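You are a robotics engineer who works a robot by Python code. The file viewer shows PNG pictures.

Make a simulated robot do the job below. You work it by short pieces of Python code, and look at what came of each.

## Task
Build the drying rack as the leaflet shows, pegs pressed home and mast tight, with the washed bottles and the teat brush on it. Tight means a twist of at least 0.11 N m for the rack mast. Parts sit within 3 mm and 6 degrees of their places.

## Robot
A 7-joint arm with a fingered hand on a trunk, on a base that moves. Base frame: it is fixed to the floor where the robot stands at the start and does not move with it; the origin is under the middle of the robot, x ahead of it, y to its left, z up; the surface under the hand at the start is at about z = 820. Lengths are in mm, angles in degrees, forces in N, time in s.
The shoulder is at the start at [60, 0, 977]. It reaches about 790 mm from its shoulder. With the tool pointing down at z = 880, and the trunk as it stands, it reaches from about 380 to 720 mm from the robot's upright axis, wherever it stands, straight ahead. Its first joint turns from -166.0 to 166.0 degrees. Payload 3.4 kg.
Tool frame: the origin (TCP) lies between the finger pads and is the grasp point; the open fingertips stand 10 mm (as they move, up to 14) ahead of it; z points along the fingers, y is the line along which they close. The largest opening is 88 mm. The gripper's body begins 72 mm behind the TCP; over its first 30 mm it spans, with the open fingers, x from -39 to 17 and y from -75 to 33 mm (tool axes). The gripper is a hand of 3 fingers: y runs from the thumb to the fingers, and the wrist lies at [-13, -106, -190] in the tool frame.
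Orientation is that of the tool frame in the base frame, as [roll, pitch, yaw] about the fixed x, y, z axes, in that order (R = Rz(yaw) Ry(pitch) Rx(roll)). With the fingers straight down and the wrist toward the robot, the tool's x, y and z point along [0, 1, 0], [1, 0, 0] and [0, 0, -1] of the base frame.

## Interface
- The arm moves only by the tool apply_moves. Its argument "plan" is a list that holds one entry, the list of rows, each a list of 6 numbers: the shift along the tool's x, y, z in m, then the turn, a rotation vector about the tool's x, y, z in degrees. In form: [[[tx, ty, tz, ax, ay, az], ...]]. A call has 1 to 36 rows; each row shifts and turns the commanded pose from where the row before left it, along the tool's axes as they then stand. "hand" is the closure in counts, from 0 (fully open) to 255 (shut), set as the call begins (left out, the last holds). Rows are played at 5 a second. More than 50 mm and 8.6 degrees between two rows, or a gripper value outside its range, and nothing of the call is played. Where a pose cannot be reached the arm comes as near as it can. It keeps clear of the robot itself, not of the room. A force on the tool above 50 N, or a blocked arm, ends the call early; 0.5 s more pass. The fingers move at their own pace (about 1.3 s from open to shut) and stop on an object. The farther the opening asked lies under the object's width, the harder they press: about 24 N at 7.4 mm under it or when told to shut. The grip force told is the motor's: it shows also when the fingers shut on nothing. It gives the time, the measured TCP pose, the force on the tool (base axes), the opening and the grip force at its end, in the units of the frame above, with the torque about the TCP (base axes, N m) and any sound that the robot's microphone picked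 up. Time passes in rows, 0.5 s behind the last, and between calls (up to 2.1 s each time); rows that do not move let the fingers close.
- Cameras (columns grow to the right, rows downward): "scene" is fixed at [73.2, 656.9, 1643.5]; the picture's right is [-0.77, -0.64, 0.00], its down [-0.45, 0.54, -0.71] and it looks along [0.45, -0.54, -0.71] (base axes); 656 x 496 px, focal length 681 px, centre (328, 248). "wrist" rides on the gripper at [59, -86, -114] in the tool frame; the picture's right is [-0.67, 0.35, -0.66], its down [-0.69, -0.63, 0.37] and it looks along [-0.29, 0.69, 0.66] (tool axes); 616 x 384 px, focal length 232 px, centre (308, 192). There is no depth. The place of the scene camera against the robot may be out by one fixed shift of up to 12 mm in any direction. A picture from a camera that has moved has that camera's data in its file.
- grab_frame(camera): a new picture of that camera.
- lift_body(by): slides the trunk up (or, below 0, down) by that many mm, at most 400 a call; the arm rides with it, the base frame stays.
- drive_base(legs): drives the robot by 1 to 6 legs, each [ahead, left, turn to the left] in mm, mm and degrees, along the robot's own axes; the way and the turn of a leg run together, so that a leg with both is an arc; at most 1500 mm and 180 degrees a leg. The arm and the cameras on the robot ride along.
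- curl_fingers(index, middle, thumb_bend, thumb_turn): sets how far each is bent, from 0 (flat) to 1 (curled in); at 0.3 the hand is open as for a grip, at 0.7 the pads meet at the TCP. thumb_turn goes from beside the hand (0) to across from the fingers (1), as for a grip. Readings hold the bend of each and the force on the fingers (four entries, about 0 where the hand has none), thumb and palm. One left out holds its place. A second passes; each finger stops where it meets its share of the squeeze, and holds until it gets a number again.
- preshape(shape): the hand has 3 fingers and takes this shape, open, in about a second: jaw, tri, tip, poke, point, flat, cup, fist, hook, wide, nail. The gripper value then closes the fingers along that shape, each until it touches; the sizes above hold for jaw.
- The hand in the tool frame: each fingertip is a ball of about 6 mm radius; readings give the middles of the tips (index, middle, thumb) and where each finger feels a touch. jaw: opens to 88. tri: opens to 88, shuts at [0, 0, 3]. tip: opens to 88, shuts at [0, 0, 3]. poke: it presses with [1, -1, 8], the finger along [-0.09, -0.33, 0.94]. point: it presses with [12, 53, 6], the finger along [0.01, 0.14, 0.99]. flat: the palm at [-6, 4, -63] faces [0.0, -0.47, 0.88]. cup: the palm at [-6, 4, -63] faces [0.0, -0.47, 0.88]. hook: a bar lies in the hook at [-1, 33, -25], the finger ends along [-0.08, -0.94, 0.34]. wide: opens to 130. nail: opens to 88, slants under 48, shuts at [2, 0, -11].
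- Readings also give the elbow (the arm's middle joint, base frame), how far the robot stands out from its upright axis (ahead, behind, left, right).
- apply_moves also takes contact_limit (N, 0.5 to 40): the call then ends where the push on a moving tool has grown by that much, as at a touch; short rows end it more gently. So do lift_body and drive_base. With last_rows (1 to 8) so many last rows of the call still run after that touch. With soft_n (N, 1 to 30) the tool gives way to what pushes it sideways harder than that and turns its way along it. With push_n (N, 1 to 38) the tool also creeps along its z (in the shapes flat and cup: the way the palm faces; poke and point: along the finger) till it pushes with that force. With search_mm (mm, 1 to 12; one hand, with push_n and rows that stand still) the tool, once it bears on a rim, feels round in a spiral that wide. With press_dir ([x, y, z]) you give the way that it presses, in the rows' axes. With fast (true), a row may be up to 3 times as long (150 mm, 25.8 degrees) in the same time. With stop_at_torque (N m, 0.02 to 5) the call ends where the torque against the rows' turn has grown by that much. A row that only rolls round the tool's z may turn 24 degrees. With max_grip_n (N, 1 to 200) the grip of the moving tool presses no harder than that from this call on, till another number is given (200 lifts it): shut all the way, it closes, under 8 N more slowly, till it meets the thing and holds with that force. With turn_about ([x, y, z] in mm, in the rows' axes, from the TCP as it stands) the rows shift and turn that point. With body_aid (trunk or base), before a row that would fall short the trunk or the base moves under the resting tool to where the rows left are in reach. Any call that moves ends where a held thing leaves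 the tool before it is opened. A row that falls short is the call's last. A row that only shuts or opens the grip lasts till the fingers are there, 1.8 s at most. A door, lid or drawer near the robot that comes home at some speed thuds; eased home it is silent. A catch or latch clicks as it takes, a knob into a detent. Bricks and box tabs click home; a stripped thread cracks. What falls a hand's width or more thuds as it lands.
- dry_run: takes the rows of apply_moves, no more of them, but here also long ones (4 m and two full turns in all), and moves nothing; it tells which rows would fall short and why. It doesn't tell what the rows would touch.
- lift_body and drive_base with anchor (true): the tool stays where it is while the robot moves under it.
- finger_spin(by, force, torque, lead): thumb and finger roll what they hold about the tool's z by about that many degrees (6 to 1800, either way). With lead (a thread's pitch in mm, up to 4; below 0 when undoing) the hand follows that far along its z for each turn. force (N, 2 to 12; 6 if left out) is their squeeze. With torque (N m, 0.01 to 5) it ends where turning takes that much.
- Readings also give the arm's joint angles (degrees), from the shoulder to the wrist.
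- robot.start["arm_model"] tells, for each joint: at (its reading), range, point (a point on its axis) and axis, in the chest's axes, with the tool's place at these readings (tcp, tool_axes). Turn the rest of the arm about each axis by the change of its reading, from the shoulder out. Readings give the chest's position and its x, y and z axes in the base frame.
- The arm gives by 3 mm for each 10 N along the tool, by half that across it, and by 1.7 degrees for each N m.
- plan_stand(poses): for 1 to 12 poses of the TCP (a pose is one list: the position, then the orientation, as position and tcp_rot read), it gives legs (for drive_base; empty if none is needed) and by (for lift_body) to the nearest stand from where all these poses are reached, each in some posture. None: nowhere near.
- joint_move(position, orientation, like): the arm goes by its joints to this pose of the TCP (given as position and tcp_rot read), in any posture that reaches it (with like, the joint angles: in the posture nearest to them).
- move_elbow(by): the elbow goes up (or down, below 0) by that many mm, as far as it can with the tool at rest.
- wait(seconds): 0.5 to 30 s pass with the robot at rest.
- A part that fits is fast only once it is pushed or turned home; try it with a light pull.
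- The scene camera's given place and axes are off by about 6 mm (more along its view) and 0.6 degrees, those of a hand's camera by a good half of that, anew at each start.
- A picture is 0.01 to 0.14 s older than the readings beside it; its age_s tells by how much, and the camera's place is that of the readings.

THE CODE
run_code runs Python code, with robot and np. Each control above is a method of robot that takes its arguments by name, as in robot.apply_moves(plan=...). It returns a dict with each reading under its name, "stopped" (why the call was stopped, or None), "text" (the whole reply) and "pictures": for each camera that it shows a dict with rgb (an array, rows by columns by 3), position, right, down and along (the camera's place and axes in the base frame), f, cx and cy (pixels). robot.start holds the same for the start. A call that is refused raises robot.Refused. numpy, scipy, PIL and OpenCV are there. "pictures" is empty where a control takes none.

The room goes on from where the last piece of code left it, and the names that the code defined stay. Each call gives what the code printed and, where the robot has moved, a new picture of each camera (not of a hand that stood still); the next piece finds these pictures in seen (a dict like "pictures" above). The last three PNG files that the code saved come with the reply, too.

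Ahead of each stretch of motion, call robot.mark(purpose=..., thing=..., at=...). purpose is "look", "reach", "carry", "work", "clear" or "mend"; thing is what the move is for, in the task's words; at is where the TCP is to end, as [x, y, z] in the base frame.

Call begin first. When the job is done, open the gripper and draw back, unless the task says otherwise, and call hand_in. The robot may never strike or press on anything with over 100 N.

Request:
begin()

```text
The code runs in /workdir/runs/start0.
t: 0.0
position: [444.4, -231.5, 1071.2]
tcp_rot: [180.0, 0.0, 90.0]
contact_force: [-0.1, -0.4, 0.2]
torque: [0.0, -0.01, -0.03]
grip_width: 87.4
grasp_force: 0.1
shape: jaw
bend: [0.3, 0.3, 0.3, 0.97]
finger forces: [0.0, 0.0, 0.0, 0.0, 0.1, 0.1]
fingertips: [[5.7, 48.8, 2.8], [-9.2, 49.6, 3.5], [0.3, -50.2, 1.4]]
joint angles: [31.0, 5.9, -11.2, 85.2, 28.2, 62.6, -49.1]
elbow: [109.8, -38.3, 1233.2]
trunk travel left (down, up): [-450.0, 140.0]
robot x, y, heading: [3.4, 0.9, -0.2]
stands out: [509.0, 245.0, 237.0, 296.0]
chest position: [0.4, 0.1, 977.8]
chest axes: [[1.0, 0.0, 0.0004], [0.0, 1.0, -0.0002], [-0.0004, 0.0002, 1.0]]
at 0 s; pictures: scene, wrist
```

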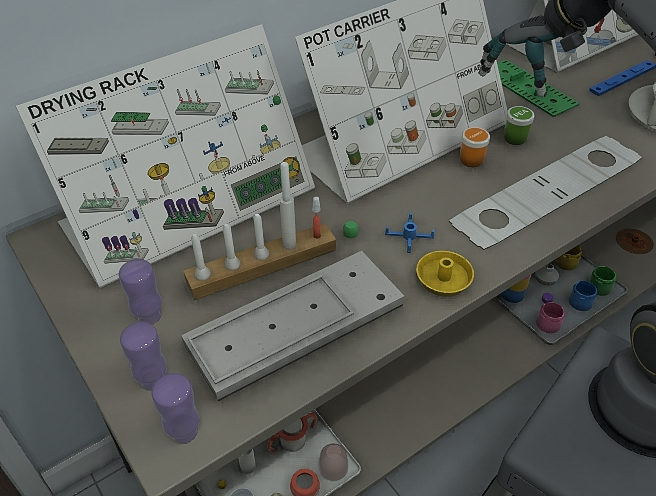

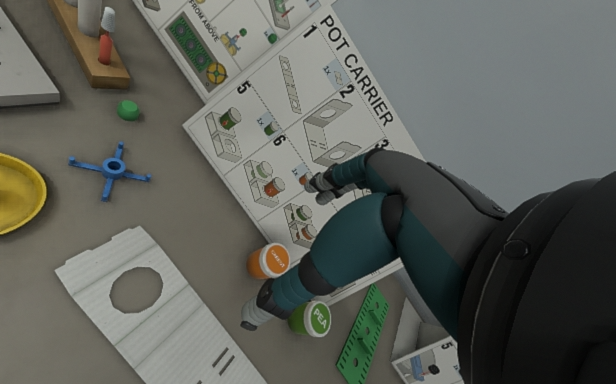

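```python
from PIL import Image
import pprint
s=robot.start
print({k:v for k,v in s.items() if k not in('pictures',)})
for c,p in s['pictures'].items():
    print(c,{k:v for k,v in p.items() if k!='rgb'})
def crop(p,box,scale,name):
    im=Image.fromarray(p['rgb'] if isinstance(p,dict) else p).crop(box)
    im=im.resize((int(im.width*scale),int(im.height*scale)),Image.LANCZOS); im.save(name); return im
P0=s['pictures']
crop(P0['scene'],(10,20,330,290),4,'a.png')
crop(P0['scene'],(100,150,500,450),3,'b.png')
crop(P0['wrist'],(0,0,616,384),2,'c.png')
```

```text
{'stopped': None, 'text': 't: 0.0\nposition: [444.4, -231.5, 1071.2]\ntcp_rot: [180.0, 0.0, 90.0]\ncontact_force: [-0.1, -0.4, 0.2]\ntorque: [0.0, -0.01, -0.03]\ngrip_width: 87.4\ngrasp_force: 0.1\nshape: jaw\nbend: [0.3, 0.3, 0.3, 0.97]\nfinger forces: [0.0, 0.0, 0.0, 0.0, 0.1, 0.1]\nfingertips: [[5.7, 48.8, 2.8], [-9.2, 49.6, 3.5], [0.3, -50.2, 1.4]]\njoint angles: [31.0, 5.9, -11.2, 85.2, 28.2, 62.6, -49.1]\nelbow: [109.8, -38.3, 1233.2]\ntrunk travel left (down, up): [-450.0, 140.0]\nrobot x, y, heading: [3.4, 0.9, -0.2]\nstands out: [509.0, 245.0, 237.0, 296.0]\nchest position: [0.4, 0.1, 977.8]\nchest axes: [[1.0, 0.0, 0.0004], [0.0, 1.0, -0.0002], [-0.0004, 0.0002, 1.0]]', 't': 0.0, 'position': [444.4, -231.5, 1071.2], 'tcp_rot': [180.0, 0.0, 90.0], 'contact_force': [-0.1, -0.4, 0.2], 'torque': [0.0, -0.01, -0.03], 'grip_width': 87.4, 'grasp_force': 0.1, 'shape': 'jaw', 'bend': [0.3, 0.3, 0.3, 0.97], 'finger forces': [0.0, 0.0, 0.0, 0.0, 0.1, 0.1], 'fingertips': [[5.7, 48.8, 2.8], [-9.2, 49.6, 3.5], [0.3, -50.2, 1.4]], 'joint angles': [31.0, 5.9, -11.2, 85.2, 28.2, 62.6, -49.1], 'elbow': [109.8, -38.3, 1233.2], 'trunk travel left (down, up)': [-450.0, 140.0], 'robot x, y, heading': [3.4, 0.9, -0.2], 'stands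 out': [509.0, 245.0, 237.0, 296.0], 'chest position': [0.4, 0.1, 977.8], 'chest axes': [[1.0, 0.0, 0.0004], [0.0, 1.0, -0.0002], [-0.0004, 0.0002, 1.0]], 'arm_model': {'at': [31.04, 5.94, -11.15, 85.23, 28.21, 62.56, -49.12], 'range': [[-164.0, 164.0], [-84.0, 118.0], [-147.0, 147.0], [2.0, 147.0], [-164.0, 164.0], [-115.0, 115.0], [-172.0, 172.0]], 'point': [[60.4, -0.2, -153.2], [60.4, -0.2, 0.3], [67.4, -4.4, 78.0], [108.8, -37.0, 255.8], [183.5, -103.6, 288.2], [340.0, -245.4, 284.2], [382.1, -245.4, 228.3]], 'axis': [[-0.0004, 0.0002, -1.0], [0.5156, 0.8568, -0.0001], [0.0891, -0.0535, 0.9946], [0.6707, 0.7415, -0.0202], [0.7412, -0.671, -0.0188], [0.604, 0.6545, 0.4548], [0.6015, 0.0001, -0.7989]], 'slides': [False, False, False, False, False, False, False], 'tcp': [445.9, -232.7, 94.4], 'tool_axes': [[0.0, 1.0, 0.0001], [1.0, 0.0, -0.0004], [-0.0004, 0.0001, -1.0]]}}
scene {'position': array([  73.2,  656.9, 1643.5]), 'right': array([-0.7692, -0.639 ,  0.    ]), 'down': array([-0.4524,  0.5446, -0.7062]), 'along': array([ 0.4512, -0.5432, -0.708 ]), 'f': 681.4, 'cx': 328.0, 'cy': 248.0, 'age_s': 0.085}
wrist {'position': array([ 359.1, -174.6, 1184.8]), 'right': array([ 0.3494, -0.6693,  0.6558]), 'down': array([-0.6281, -0.6866, -0.3662]), 'along': array([ 0.6954, -0.2839, -0.6602]), 'f': 232.4, 'cx': 308.0, 'cy': 192.0, 'age_s': 0.094}
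at 0 s; pictures: a.png, b.png, c.png
```

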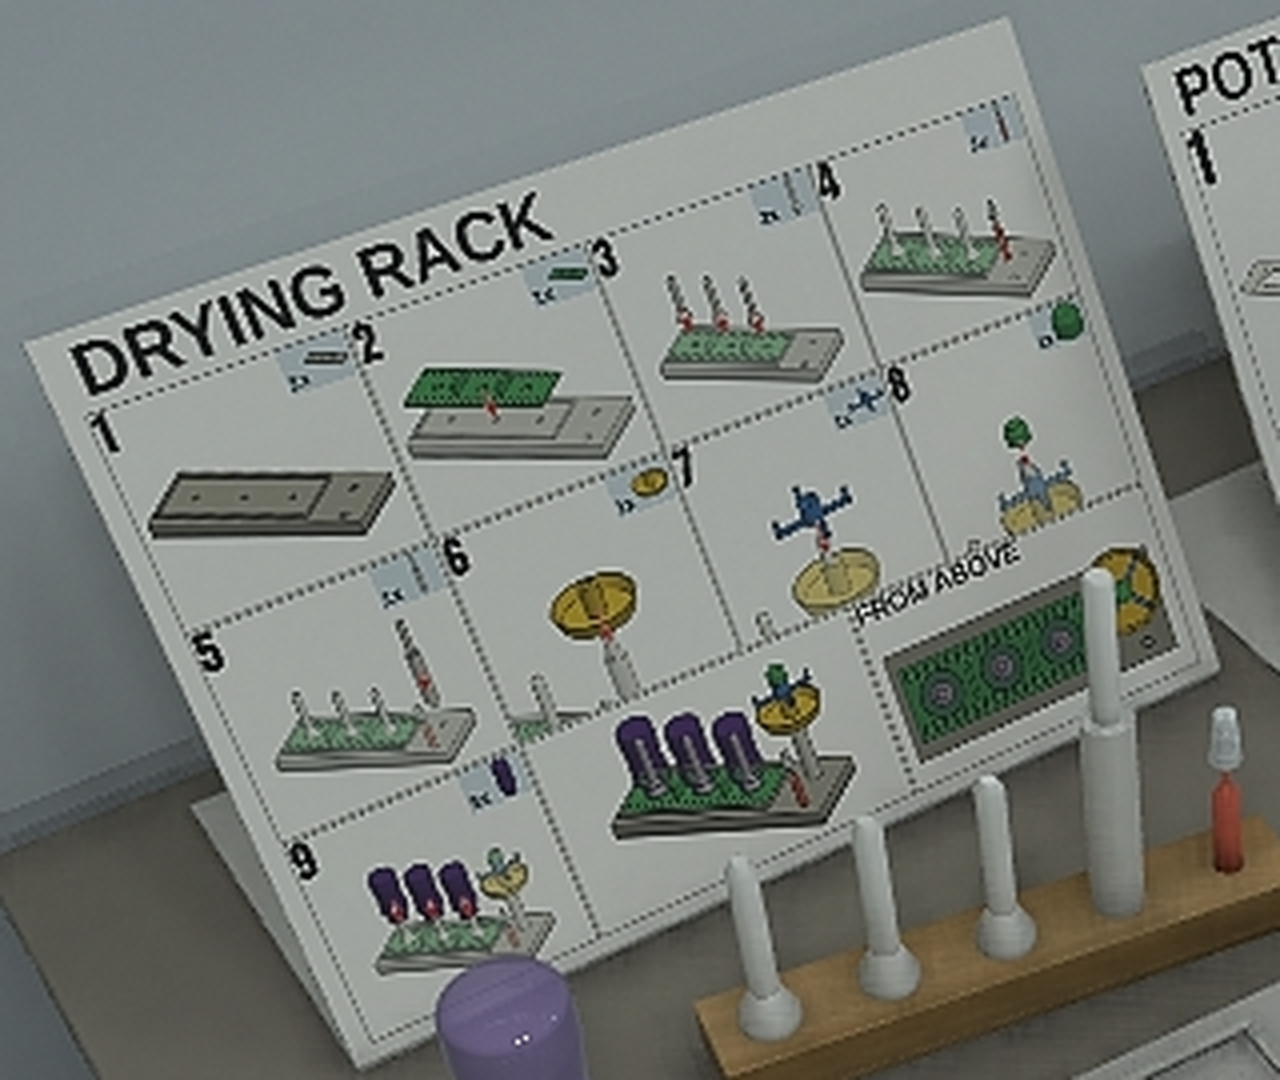

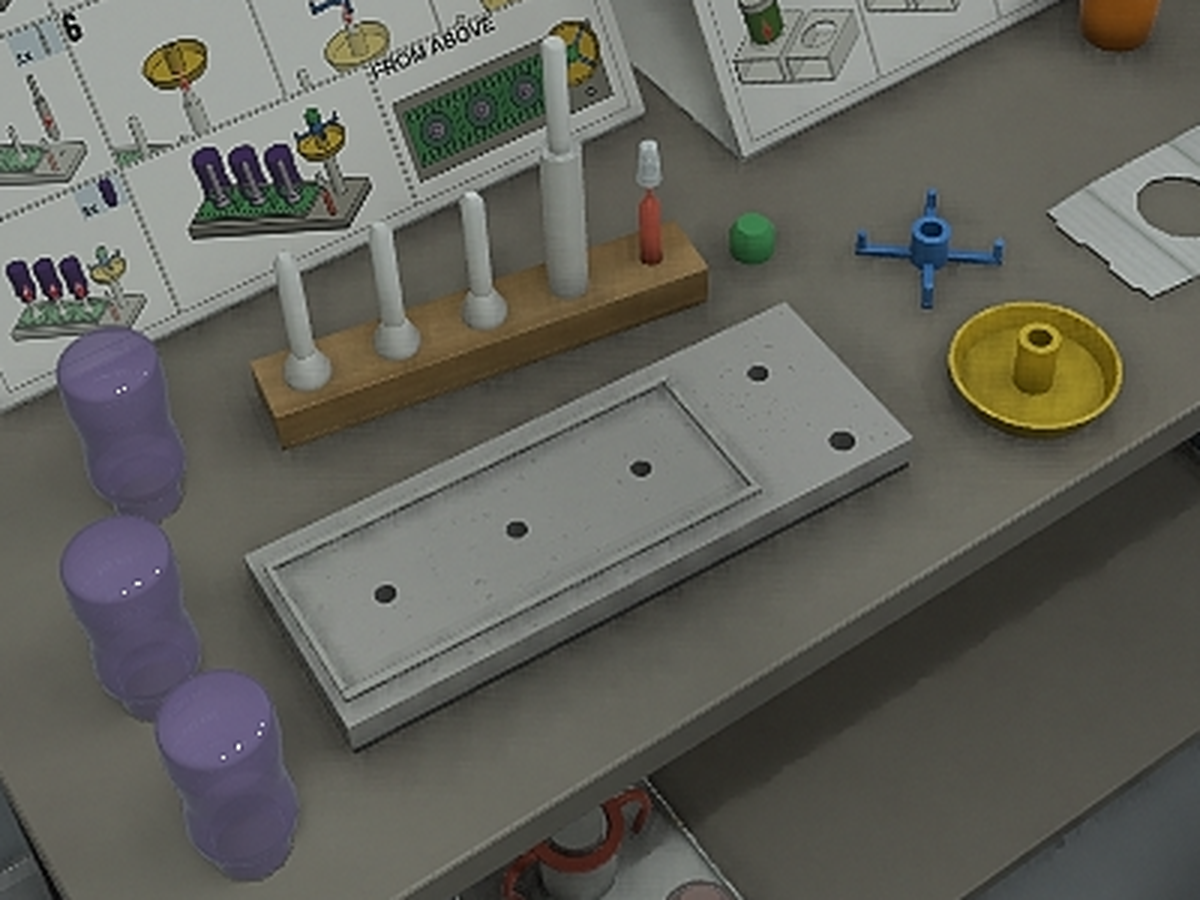

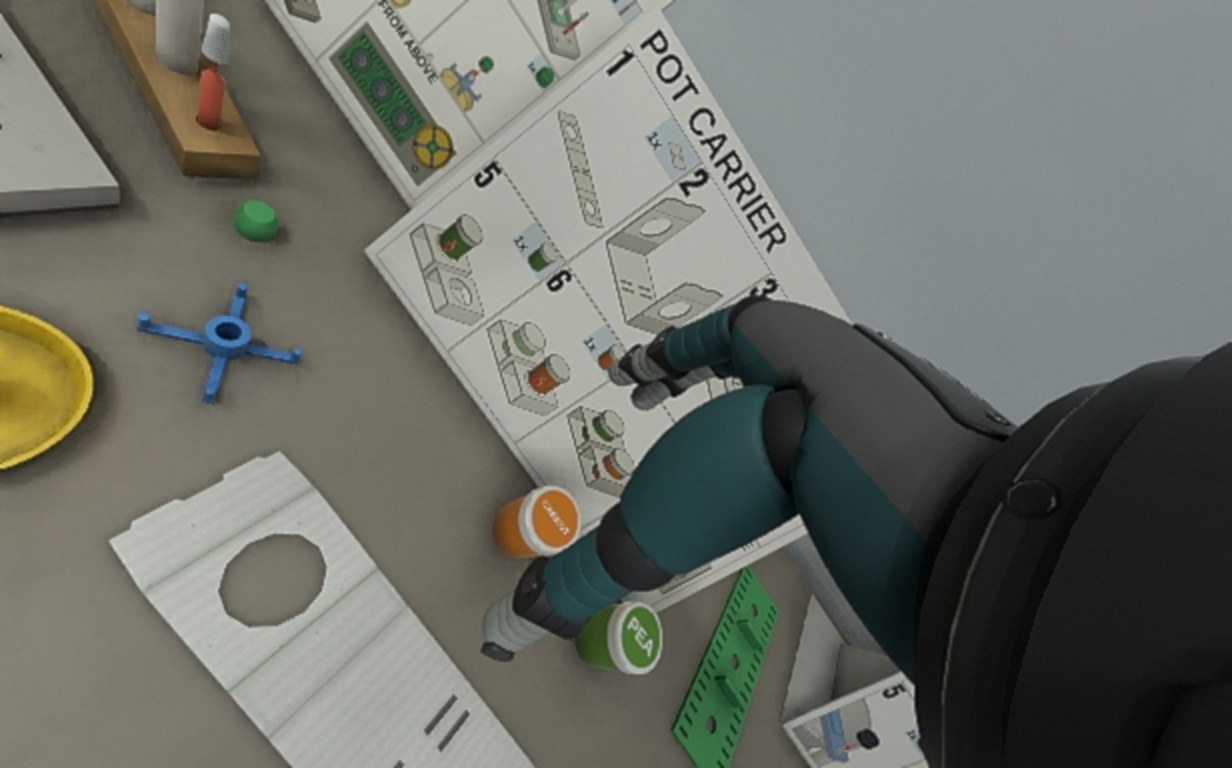

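```python
def avg(cam,n=6):
    fr=[robot.grab_frame(camera=cam) for i in range(n)]
    ps=[f['pictures'][cam] for f in fr]
    p=dict(ps[-1]); p['rgb']=np.mean([q['rgb'].astype(float) for q in ps],0).round().astype(np.uint8)
    return p
r=robot.grab_frame(camera='scene'); print(r['text'])
S0=avg('scene',8); W0=avg('wrist',8)
print(robot.grab_frame(camera='scene')['text'])
crop(S0,(440,0,656,180),6,'a.png')
crop(S0,(30,40,180,200),8,'b.png')
crop(S0,(150,30,320,250),6,'c.png')
```

```text
taken
taken
at 0 s; pictures: a.png, b.png, c.png
```

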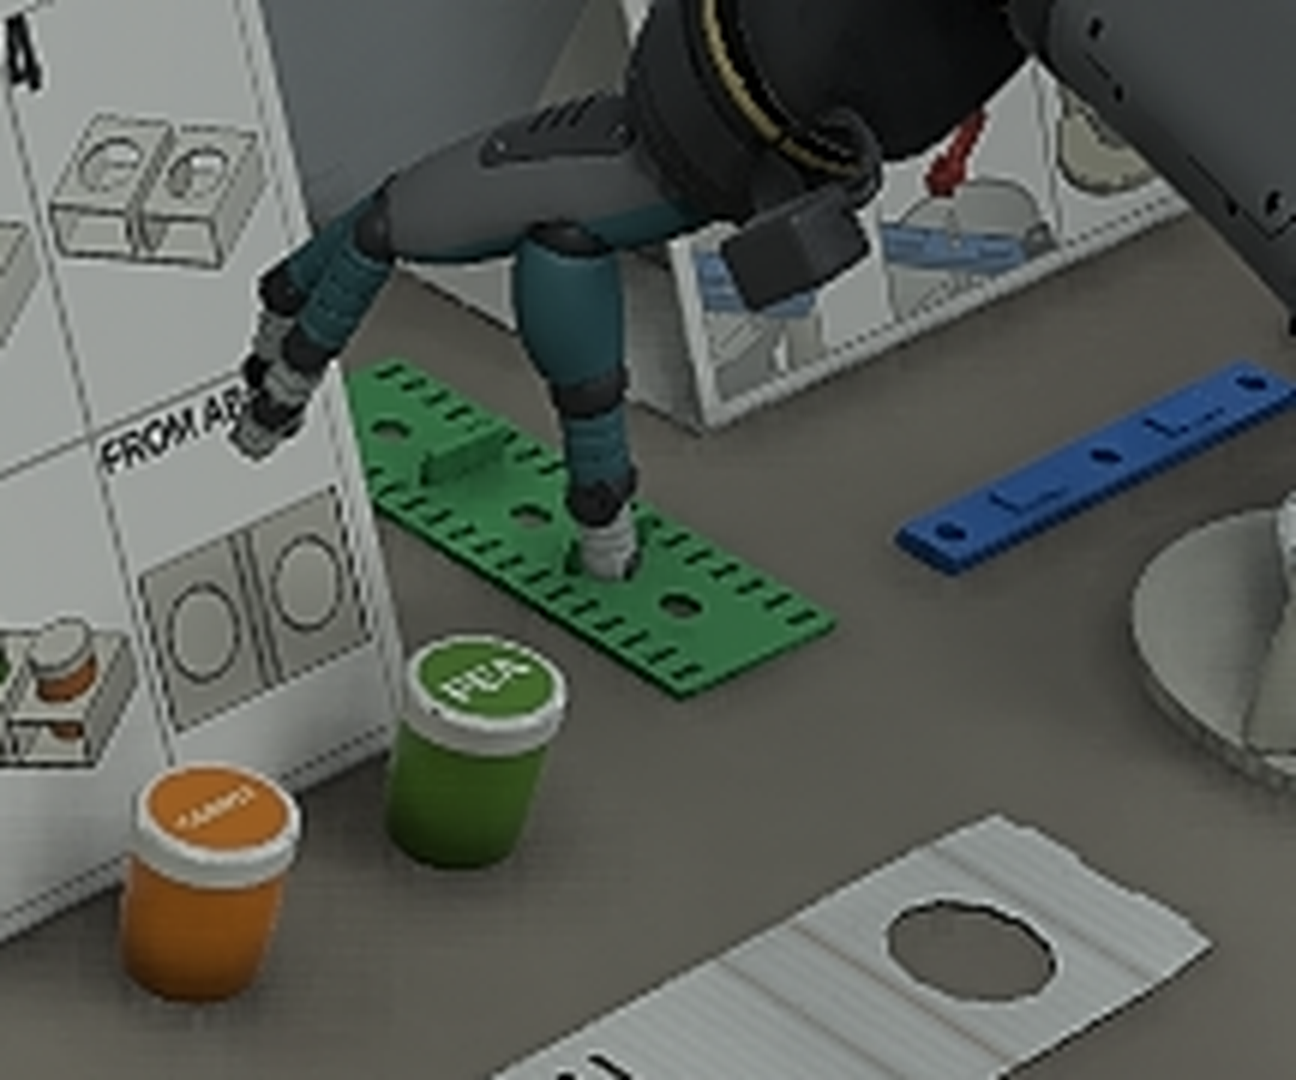

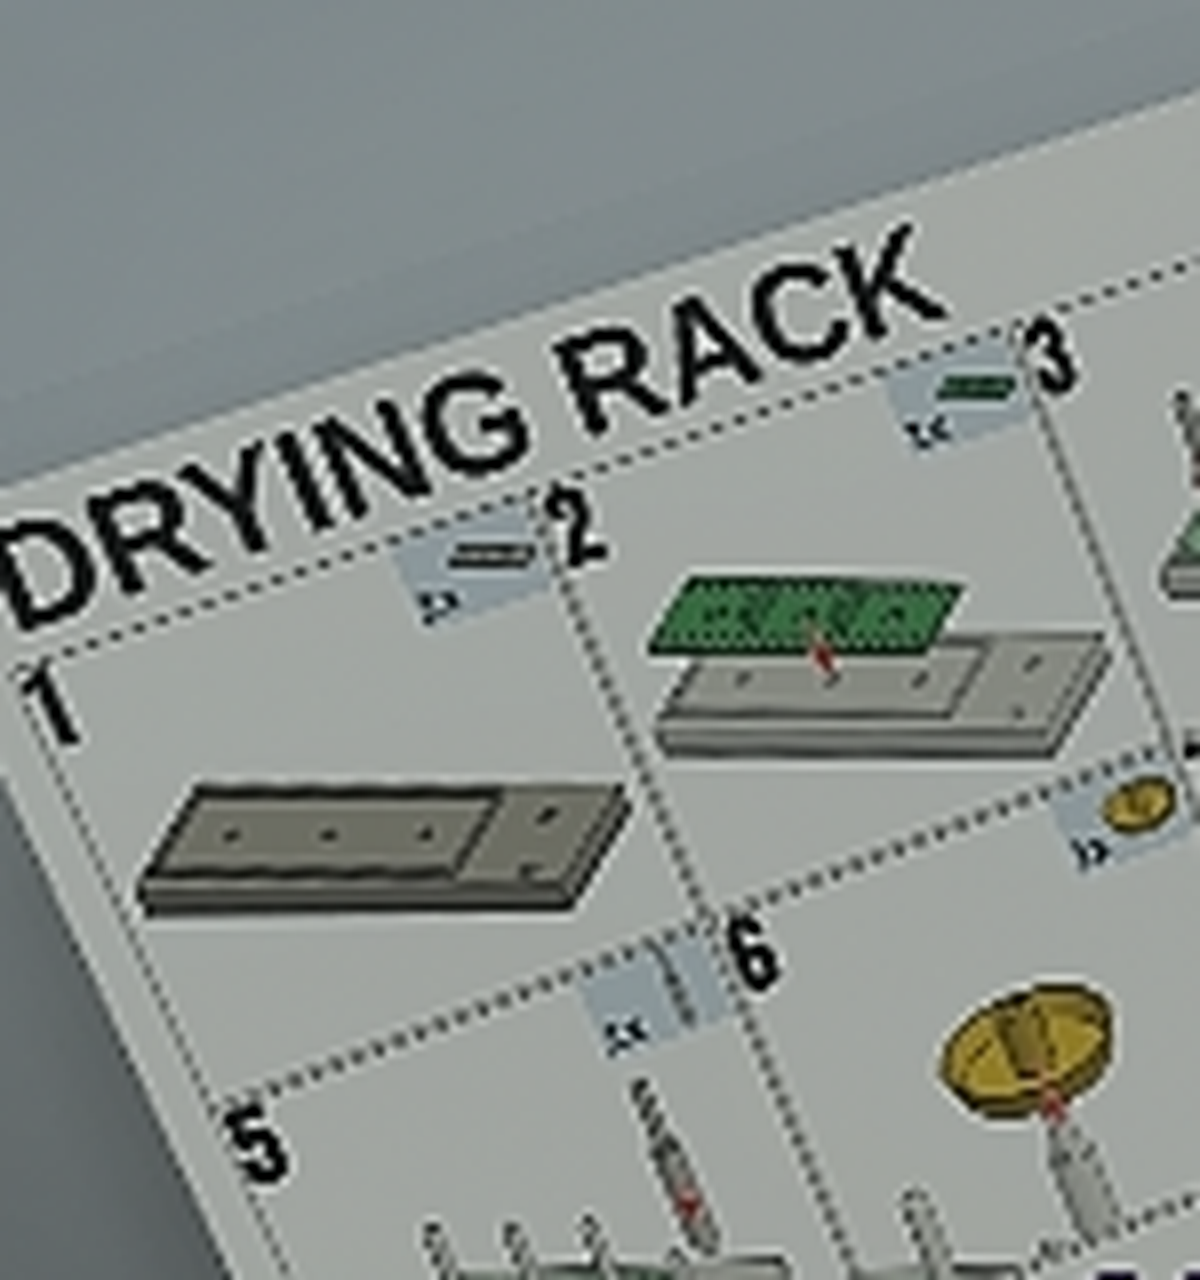

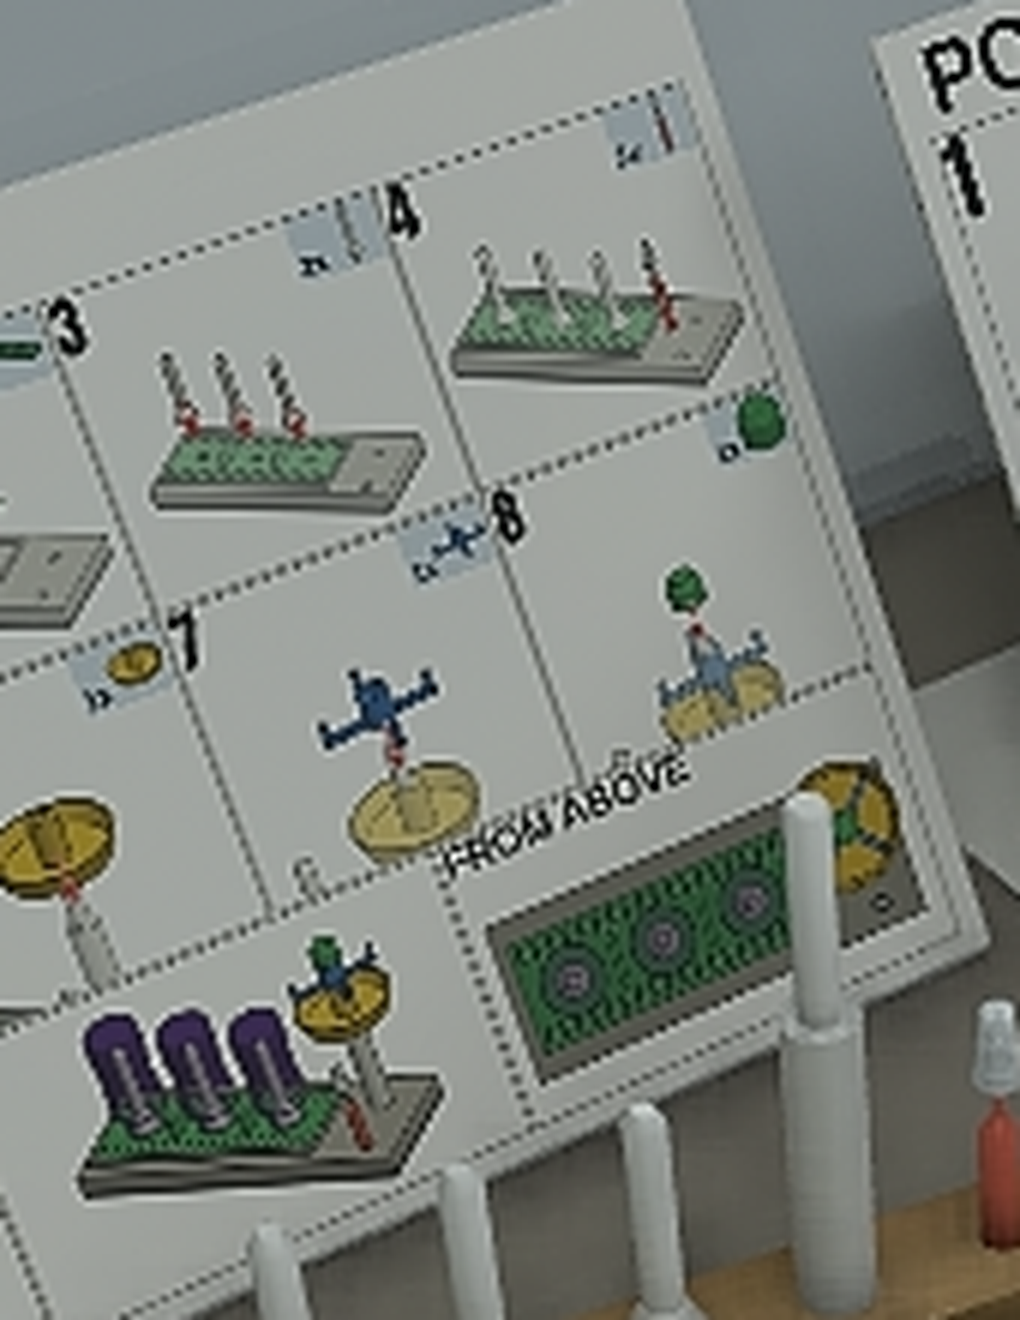

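```python
from scipy.spatial.transform import Rotation as Rot
from scipy.optimize import least_squares
import cv2
np.set_printoptions(precision=1,suppress=True,linewidth=150)
def ray(p,u,v):
    d=np.array(p['along'])+np.array(p['right'])*(u-p['cx'])/p['f']+np.array(p['down'])*(v-p['cy'])/p['f']
    return np.array(p['position'],float),d/np.linalg.norm(d)
def onz(p,u,v,z):
    o,d=ray(p,u,v); return o+d*(z-o[2])/d[2]
def proj(p,X):
    X=np.array(X,float)-np.array(p['position']); z=X@np.array(p['along'])
    return np.stack([p['cx']+p['f']*(X@np.array(p['right']))/z,p['cy']+p['f']*(X@np.array(p['down']))/z],-1)
def tri(obs):
    A=np.zeros((3,3));b=np.zeros(3)
    for p,u,v in obs:
        o,d=ray(p,u,v);M=np.eye(3)-np.outer(d,d);A+=M;b+=M@o
    X=np.linalg.solve(A,b); return X,[proj(p,X)-[u,v] for p,u,v in obs]
from PIL import ImageDraw
def gcrop(p,box,scale,name,step=10,marks=None):
    im=Image.fromarray(p['rgb']).crop(box)
    im=im.resize((int(im.width*scale),int(im.height*scale)),Image.BICUBIC); d=ImageDraw.Draw(im)
    for u in range((box[0]//step+1)*step,box[2],step):
        x=(u-box[0])*scale; d.line([(x,0),(x,8)],fill=(255,255,0)); d.text((x+2,8),str(u),fill=(255,255,0))
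    for v in range((box[1]//step+1)*step,box[3],step):
        y=(v-box[1])*scale; d.line([(0,y),(8,y)],fill=(255,255,0)); d.text((10,y-5),str(v),fill=(255,255,0))
    if marks is not None:
        for u,v in marks:
            x=(u-box[0])*scale;y=(v-box[1])*scale; d.ellipse([x-2,y-2,x+2,y+2],outline=(255,0,0))
    im.save(name); return im
# pixel convention: continuous coords, (0,0) = corner of first pixel
for nm,a,b in [('cap',(100+753/3,150+232/3),(257/2,217/2)),('cross',(100+930/3,150+229/3),(228/2,333/2)),('brushtop',(100+649/3,150+144/3),(218/2,17/2)),
   ('traycorner',(100+786/3,150+303/3),(119/2,186/2)),('matcorner',(440+388/6,357/6),(749/2,567/2)),('mathole',(440+681/6,604/6),(711/2,724/2)),('mathole2',(440+532/6,514/6),(735/2,661/2)),('mathole3',(440+391/6,428/6),(754/2,610/2)),
   ('card',(100+1048/3,150+215/3),(281/2,452/2)),('blockcorner',(100+708/3,150+268/3),(184/2,151/2))]:
    print(nm,tri([(S0,*a),(W0,*b)]))
gcrop(S0,(170,150,370,310),6,'a.png')
gcrop(S0,(170,240,420,410),5,'b.png')
gcrop(W0,(310,260,430,384),9,'c.png')
```

```text
cap (array([577.7, -16.4, 845.9]), [array([1.8, 2.1]), array([ 2.6, -2.1])])
cross (array([497.2, -74.8, 855.3]), [array([2. , 1.7]), array([ 2.8, -2.7])])
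brushtop (array([600.6,  46.4, 939.7]), [array([1.7, 2.8]), array([ 3.8, -2.5])])
traycorner (array([523.8,  24. , 856.2]), [array([1.7, 1.6]), array([ 2.7, -2. ])])
matcorner (array([ 536.1, -409.7,  999.1]), [array([1.5, 5. ]), array([ 6. , -3.6])])
mathole (array([ 463.6, -494.1,  910.4]), [array([-0.9, -0.1]), array([0. , 1.5])])
mathole2 (array([ 519.1, -505.5,  913.8]), [array([1.2, 1. ]), array([ 0.8, -1.8])])
mathole3 (array([ 594.7, -557.1,  888.9]), [array([1.5, 3. ]), array([ 2.7, -2.2])])
card (array([ 463.9, -145.6,  837.6]), [array([0.9, 0.6]), array([ 1. , -1.3])])
blockcorner (array([570.9,  32.3, 858. ]), [array([1.9, 2.2]), array([ 3.1, -2.2])])
at 0 s; pictures: a.png, b.png, c.png
```

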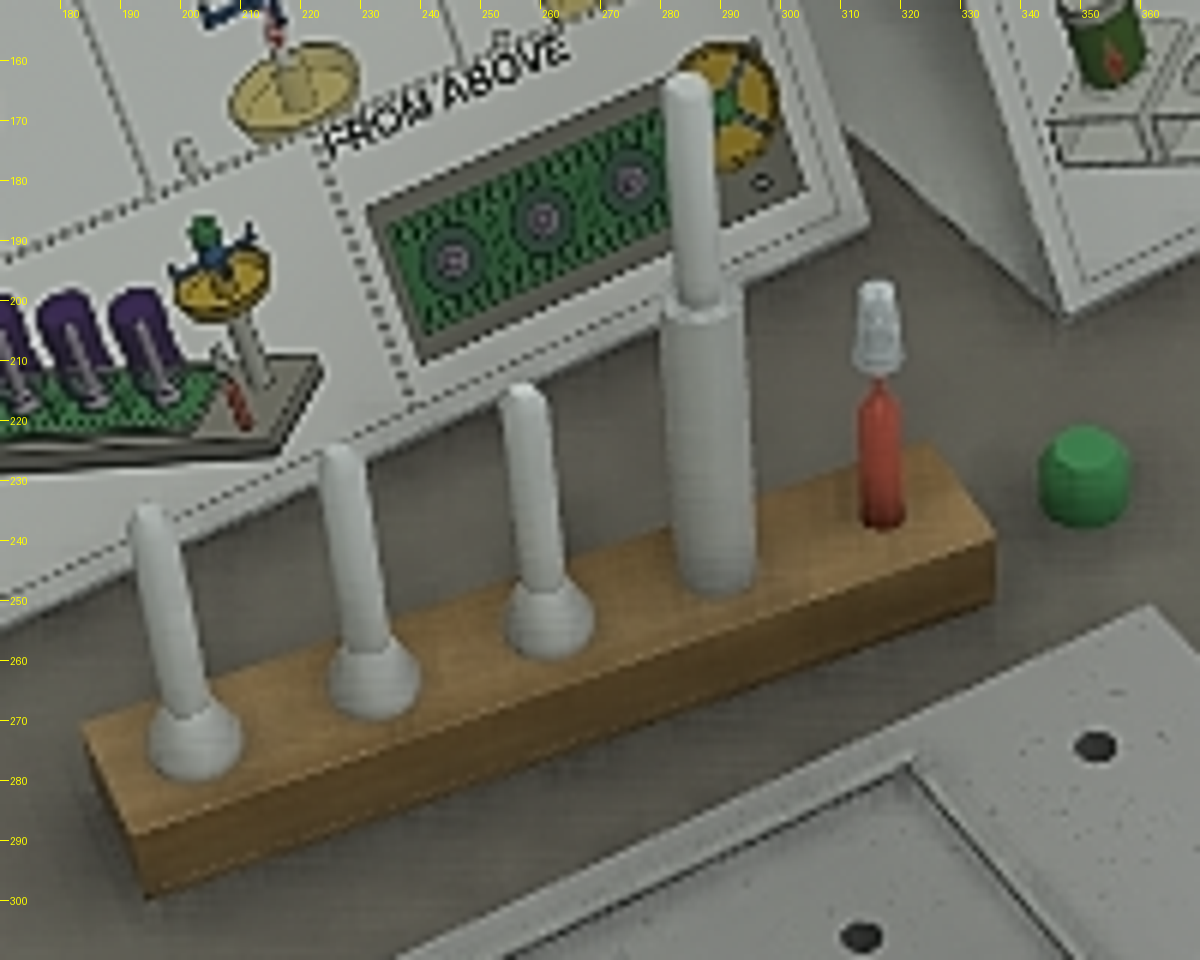

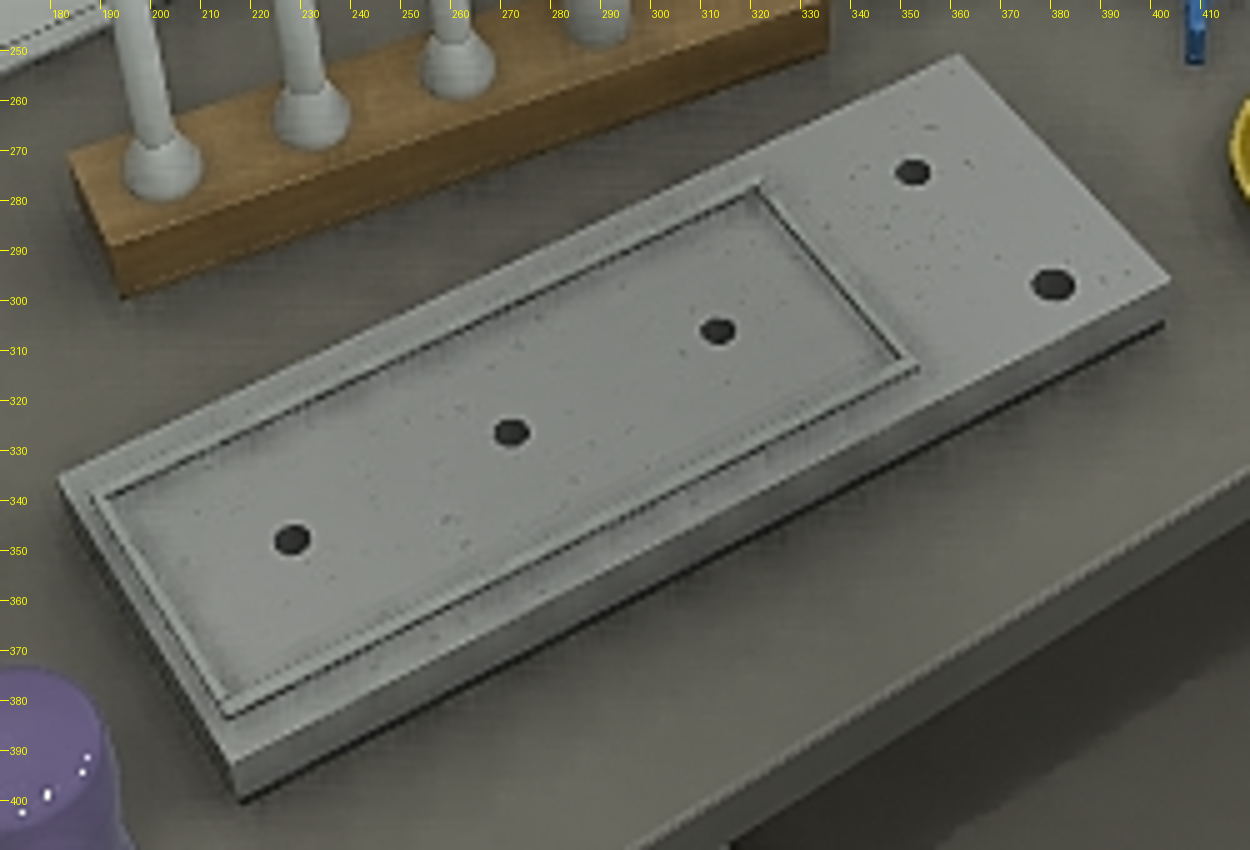

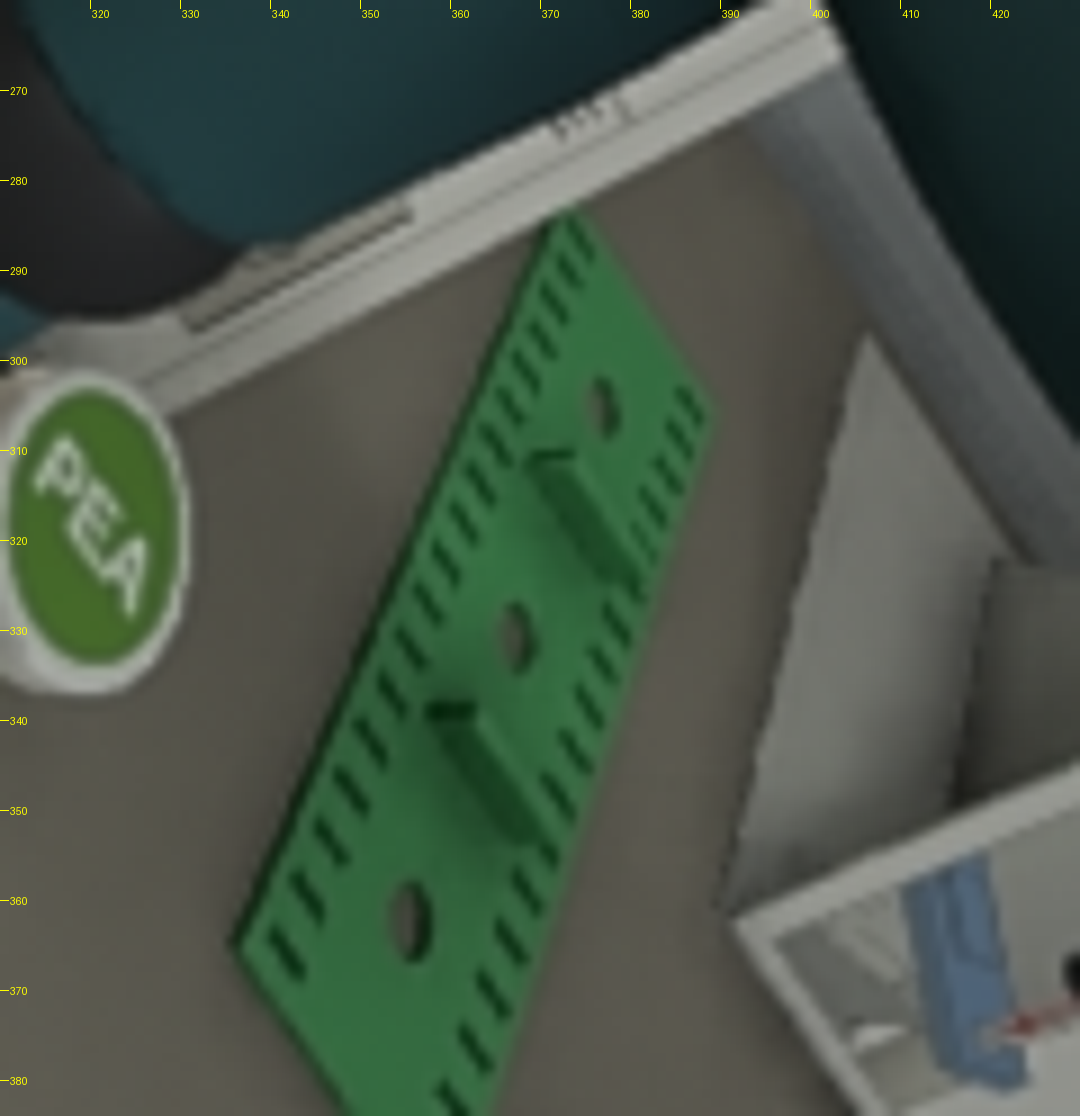

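```python
def sc(b,s,x,y): return (b[0]+x/s,b[1]+y/s)
bw=(310,260);bs=(440,0)
for nm,a,b,z in [('mathole1',sc(bs,6,681,604),sc(bw,9,410,922),823),('mathole2',sc(bs,6,532,514),sc(bw,9,517,638),823),('mathole3',sc(bs,6,391,428),sc(bw,9,602,408),823),
  ('matcornerNL',sc(bs,6,681,694),sc(bw,9,236,942),823),('matcornerFR',sc(bs,6,388,357),sc(bw,9,716,408),823),
  ('card',(100+1048/3,150+215/3),(281/2,452/2),821),('traycorner',(100+786/3,150+303/3),(119/2,186/2),842),('cross',(100+930/3,150+229/3),(228/2,333/2),840)]:
    print(nm,onz(S0,*a,z),onz(W0,*b,z))
b=(170,240)
for nm,x,y in [('h1',292,540),('h2',511,432),('h3',718,331),('hm',912,172),('hb',1053,284),('cFR',958,54),('cNR',1170,278),('cNL',234,762),('cFL',58,478),('rFR',757,182),('rNR',912,366),('rNL',229,713),('rFL',97,498)]:
    print(nm,onz(S0,*sc(b,5,x,y),842))
print(onz(S0,*sc(b,5,243,804),820),onz(S0,*sc(b,5,1165,325),820))
b=(170,150)
for nm,x,y in [('p1',196,745),('p2',375,686),('p3',550,626),('m',716,570),('b',882,517)]:
    print(nm,onz(S0,*sc(b,6,x,y),846))
for nm,x,y in [('bot1',150,497),('bot2',153,690),('bot3',248,855),('dish',1035,385),('cap',753,248)]:
    print(nm,onz(S0,*sc((100,150),3,x,y),822))
for nm,x,y in [('leafletL',103,287),('leafletR',314,188),('leafTL',16,105),('pot L',348,203),('pot R',507,121),('tab corner',7,235),('edge',163,485),('edge2',650,205),('pea',518,140),('carrot',474,160)]:
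    print(nm,onz(S0,x,y,820))
```

```text
mathole1 [ 508.3 -632.2  823. ] [ 498.5 -595.5  823. ]
mathole2 [ 578.6 -652.1  823. ] [ 567.3 -614.8  823. ]
mathole3 [ 649.2 -672.6  823. ] [ 635.7 -633.4  823. ]
matcornerNL [ 482.1 -579.8  823. ] [ 474.2 -546.   823. ]
matcornerFR [ 676.5 -718.8  823. ] [ 663.3 -682.   823. ]
card [ 474.  -162.4  821. ] [ 466.9 -144.5  821. ]
traycorner [536.2  11.4 842. ] [526.7  31.4 842. ]
cross [510.4 -90.2 840. ] [498.7 -71.2 840. ]
h1 [564.2 291.6 842. ]
h2 [542.5 222.  842. ]
h3 [520.5 152.9 842. ]
hm [515.9  62.9 842. ]
hb [453.   72.1 842. ]
cFR [537.   11.5 842. ]
cNR [426.5  46.9 842. ]
cNL [522.6 354.6 842. ]
cFL [633.4 319.9 842. ]
rFR [551.2  97.9 842. ]
rNR [466.3 125.7 842. ]
rNL [535.2 344.4 842. ]
rFL [619.1 317.5 842. ]
[523.  354.2 820. ] [426.1  47.1 820. ]
p1 [697.3 217.8 846. ]
p2 [676.2 172.2 846. ]
p3 [655.6 125.7 846. ]
m [635.3  80.6 846. ]
b [613.6  35.2 846. ]
bot1 [714.3 316.7 822. ]
bot2 [621.  392.7 822. ]
bot3 [520.6 422.4 822. ]
dish [405.4 -41.5 822. ]
cap [590. -28. 822.]
leafletL [820.6 325.7 820. ]
leafletR [719.5 -80.2 820. ]
leafTL [1394.7  120.1  820. ]
pot L [644.1 -87.6 820. ]
pot R [ 549.6 -504.1  820. ]
tab corner [1048.1  357.4  820. ]
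edge [487.8 485.  820. ]
edge2 [ 217.5 -434.8  820. ]
pea [ 499.3 -459.   820. ]
carrot [ 533.6 -345.   820. ]
at 0 s; pictures: none, as the robot has not moved
```

```python
AM=robot.start['arm_model']
q0=np.array(AM['at']);PT=np.array(AM['point']);AX=np.array(AM['axis']);AX/=np.linalg.norm(AX,axis=1)[:,None]
RNG=np.array(AM['range'])
def fk(q,full=False):
    R=np.eye(3);t=np.zeros(3);pts=[]
    for i in range(7):
        pts.append(R@PT[i]+t)
        Ri=Rot.from_rotvec(AX[i]*np.radians(q[i]-q0[i])).as_matrix()
        t=t+R@(PT[i]-Ri@PT[i]);R=R@Ri
    p=R@np.array(AM['tcp'])+t;Rt=R@np.array(AM['tool_axes']).T
    return (p,Rt,pts) if full else (p,Rt)
print(fk(np.zeros(7),True))
TH=np.radians(-16.4);U=np.array([np.cos(TH),np.sin(TH),0]);V=np.array([-np.sin(TH),np.cos(TH),0]);K=np.array([0,0,1.])
def uv(X): return np.array([X@U,X@V,X[2]])
def xy(u,v,z): return U*u+V*v+K*z
off=np.array([-10,19,0])
for nm,x,y in [('leaf3 BL',440+703/6,432/6),('leaf3 back',440+375/6,262/6),('potBR',507,122),('blue1',440+900/6,545/6),('blue2',655,65),('plate',440+1135/6,640/6),('pea',517,139),('edge1',163,485),('edge2',640,212),('edge3',400,345),('dryBL',103,287),('dryBR',314,188),('potBL',348,203)]:
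    print(nm,uv(onz(S0,x,y,820)+off))
for nm,x,y in [('leaf3 BL',310+720/9,260+910/9),('leaf3 back',310+866/9,260+332/9),('potBL',367/2,250/2),('mat1',310+410/9,260+922/9),('mat3',310+602/9,260+408/9),('matNL',310+236/9,260+942/9),('matFR',310+716/9,260+408/9),('matFL',310+565/9,260+195/9)]:
    print(nm,uv(onz(W0,x,y,821)))
print(tri([(S0,297,36),(W0,334,4)]),uv(tri([(S0,297,36),(W0,334,4)])[0]))
def Rdown(yaw):  # yaw: heading of tool y in base frame
    a=np.radians(yaw);y=np.array([np.cos(a),np.sin(a),0]);z=np.array([0,0,-1.]);return np.stack([np.cross(y,z),y,z],1)
def rpy(R): return list(Rot.from_matrix(R).as_euler('xyz',degrees=True))
print(rpy(Rdown(0)))
print(robot.plan_stand(poses=[[567,-615,835]+rpy(Rdown(-15.4)),[567,-615,950]+rpy(Rdown(-15.4))]))
```

```text
(array([ 90.1,  12.3, 786.7]), array([[-0. , -0.8,  0.6],
       [ 1. , -0. ,  0. ],
       [ 0. ,  0.6,  0.8]]), [array([  60.4,   -0.2, -153.2]), array([60.4, -0.2,  0.3]), array([60.5, -0.2, 78.4]), array([ 94.7,  -0.3, 260.7]), array([ 60.5,  -0.2, 360.1]), array([ 60.5,  -0.3, 571.4]), array([ 60.5,  -0.4, 641.3])])
leaf3 BL [ 732.4 -547.8  820. ]
leaf3 back [ 898.2 -536.4  820. ]
potBR [ 652.  -310.4  820. ]
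blue1 [ 636.4 -548.3  820. ]
blue2 [ 626.9 -760.6  820. ]
plate [ 546.9 -569.3  820. ]
pea [ 597.2 -284.7  820. ]
edge1 [316.1 618.4 820. ]
edge2 [ 314.3 -309.5  820. ]
edge3 [321.6 233.1 820. ]
dryBL [680.3 559.5 820. ]
dryBR [697.9 141.6 820. ]
potBL [627.7 113.2 820. ]
leaf3 BL [ 725.9 -524.5  821. ]
leaf3 back [ 914.2 -519.3  821. ]
potBL [628.4 117.1 821. ]
mat1 [ 647.8 -432.5  821. ]
mat3 [ 790.9 -430.1  821. ]
matNL [ 610.2 -391.7  821. ]
matFR [ 831.3 -469.2  821. ]
matFL [ 826.4 -389.5  821. ]
(array([ 777.1, -110.2, 1090.9]), [array([-0. ,  2.6]), array([ 2.7, -1.3])]) [ 776.6  113.7 1090.9]
[np.float64(180.0), np.float64(0.0), np.float64(90.0)]
{'stopped': None, 'text': 'legs: [[75.0, -300.0, 0.0]]\nby: 100.0', 'legs': [[75.0, -300.0, 0.0]], 'by': 100.0, 'pictures': {}}
at 0 s; pictures: scene, wrist
```

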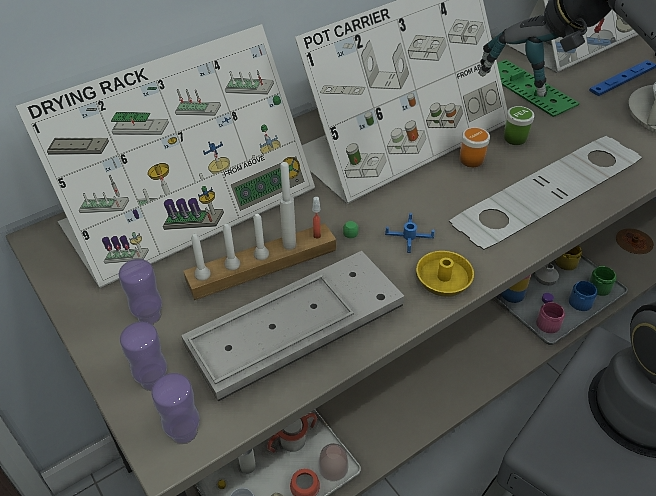

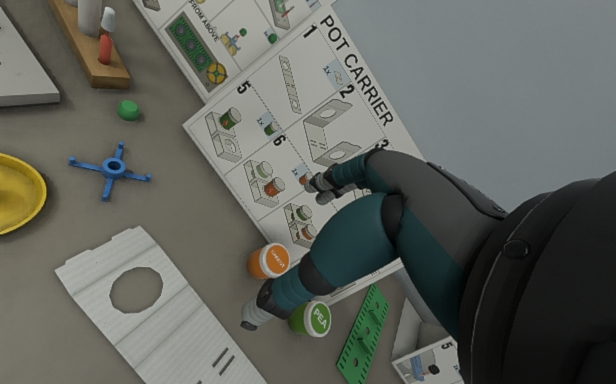

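```python
gcrop(S0,(400,220,656,496),4,'a.png',step=20)
gcrop(S0,(0,330,400,496),3,'b.png',step=20)
for z in (200,250,300,350):
    print(z,[onz(S0,x,y,z)+off for x,y in [(502,462),(583,332),(520,490),(600,336)]])
for z in (400,450,500,550,600):
    print(z,[uv(onz(S0,x,y,z)+off) for x,y in [(400,464),(640,293),(360,490)]])
```

```text
200 [array([ 238.2, -155.2,  200. ]), array([ 258.5, -622.6,  200. ]), array([ 174.3, -121.8,  200. ]), array([ 218. , -638.9,  200. ])]
250 [array([ 232.1, -126.4,  250. ]), array([ 251.7, -577.6,  250. ]), array([170.4, -94.1, 250. ]), array([ 212.7, -593.3,  250. ])]
300 [array([226. , -97.6, 300. ]), array([ 245. , -532.7,  300. ]), array([166.6, -66.5, 300. ]), array([ 207.3, -547.8,  300. ])]
350 [array([220. , -68.8, 350. ]), array([ 238.2, -487.7,  350. ]), array([162.7, -38.9, 350. ]), array([ 201.9, -502.3,  350. ])]
400 [array([324.8, 190.8, 400. ]), array([ 351.2, -565.9,  400. ]), array([325.4, 286.9, 400. ])]
450 [array([306.5, 209.9, 450. ]), array([ 331.8, -516.4,  450. ]), array([307.1, 302.1, 450. ])]
500 [array([288.2, 229. , 500. ]), array([ 312.5, -466.8,  500. ]), array([288.7, 317.4, 500. ])]
550 [array([269.9, 248.1, 550. ]), array([ 293.1, -417.3,  550. ]), array([270.4, 332.6, 550. ])]
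600 [array([251.6, 267.3, 600. ]), array([ 273.7, -367.7,  600. ]), array([252.1, 347.9, 600. ])]
at 0 s; pictures: a.png, b.png
```

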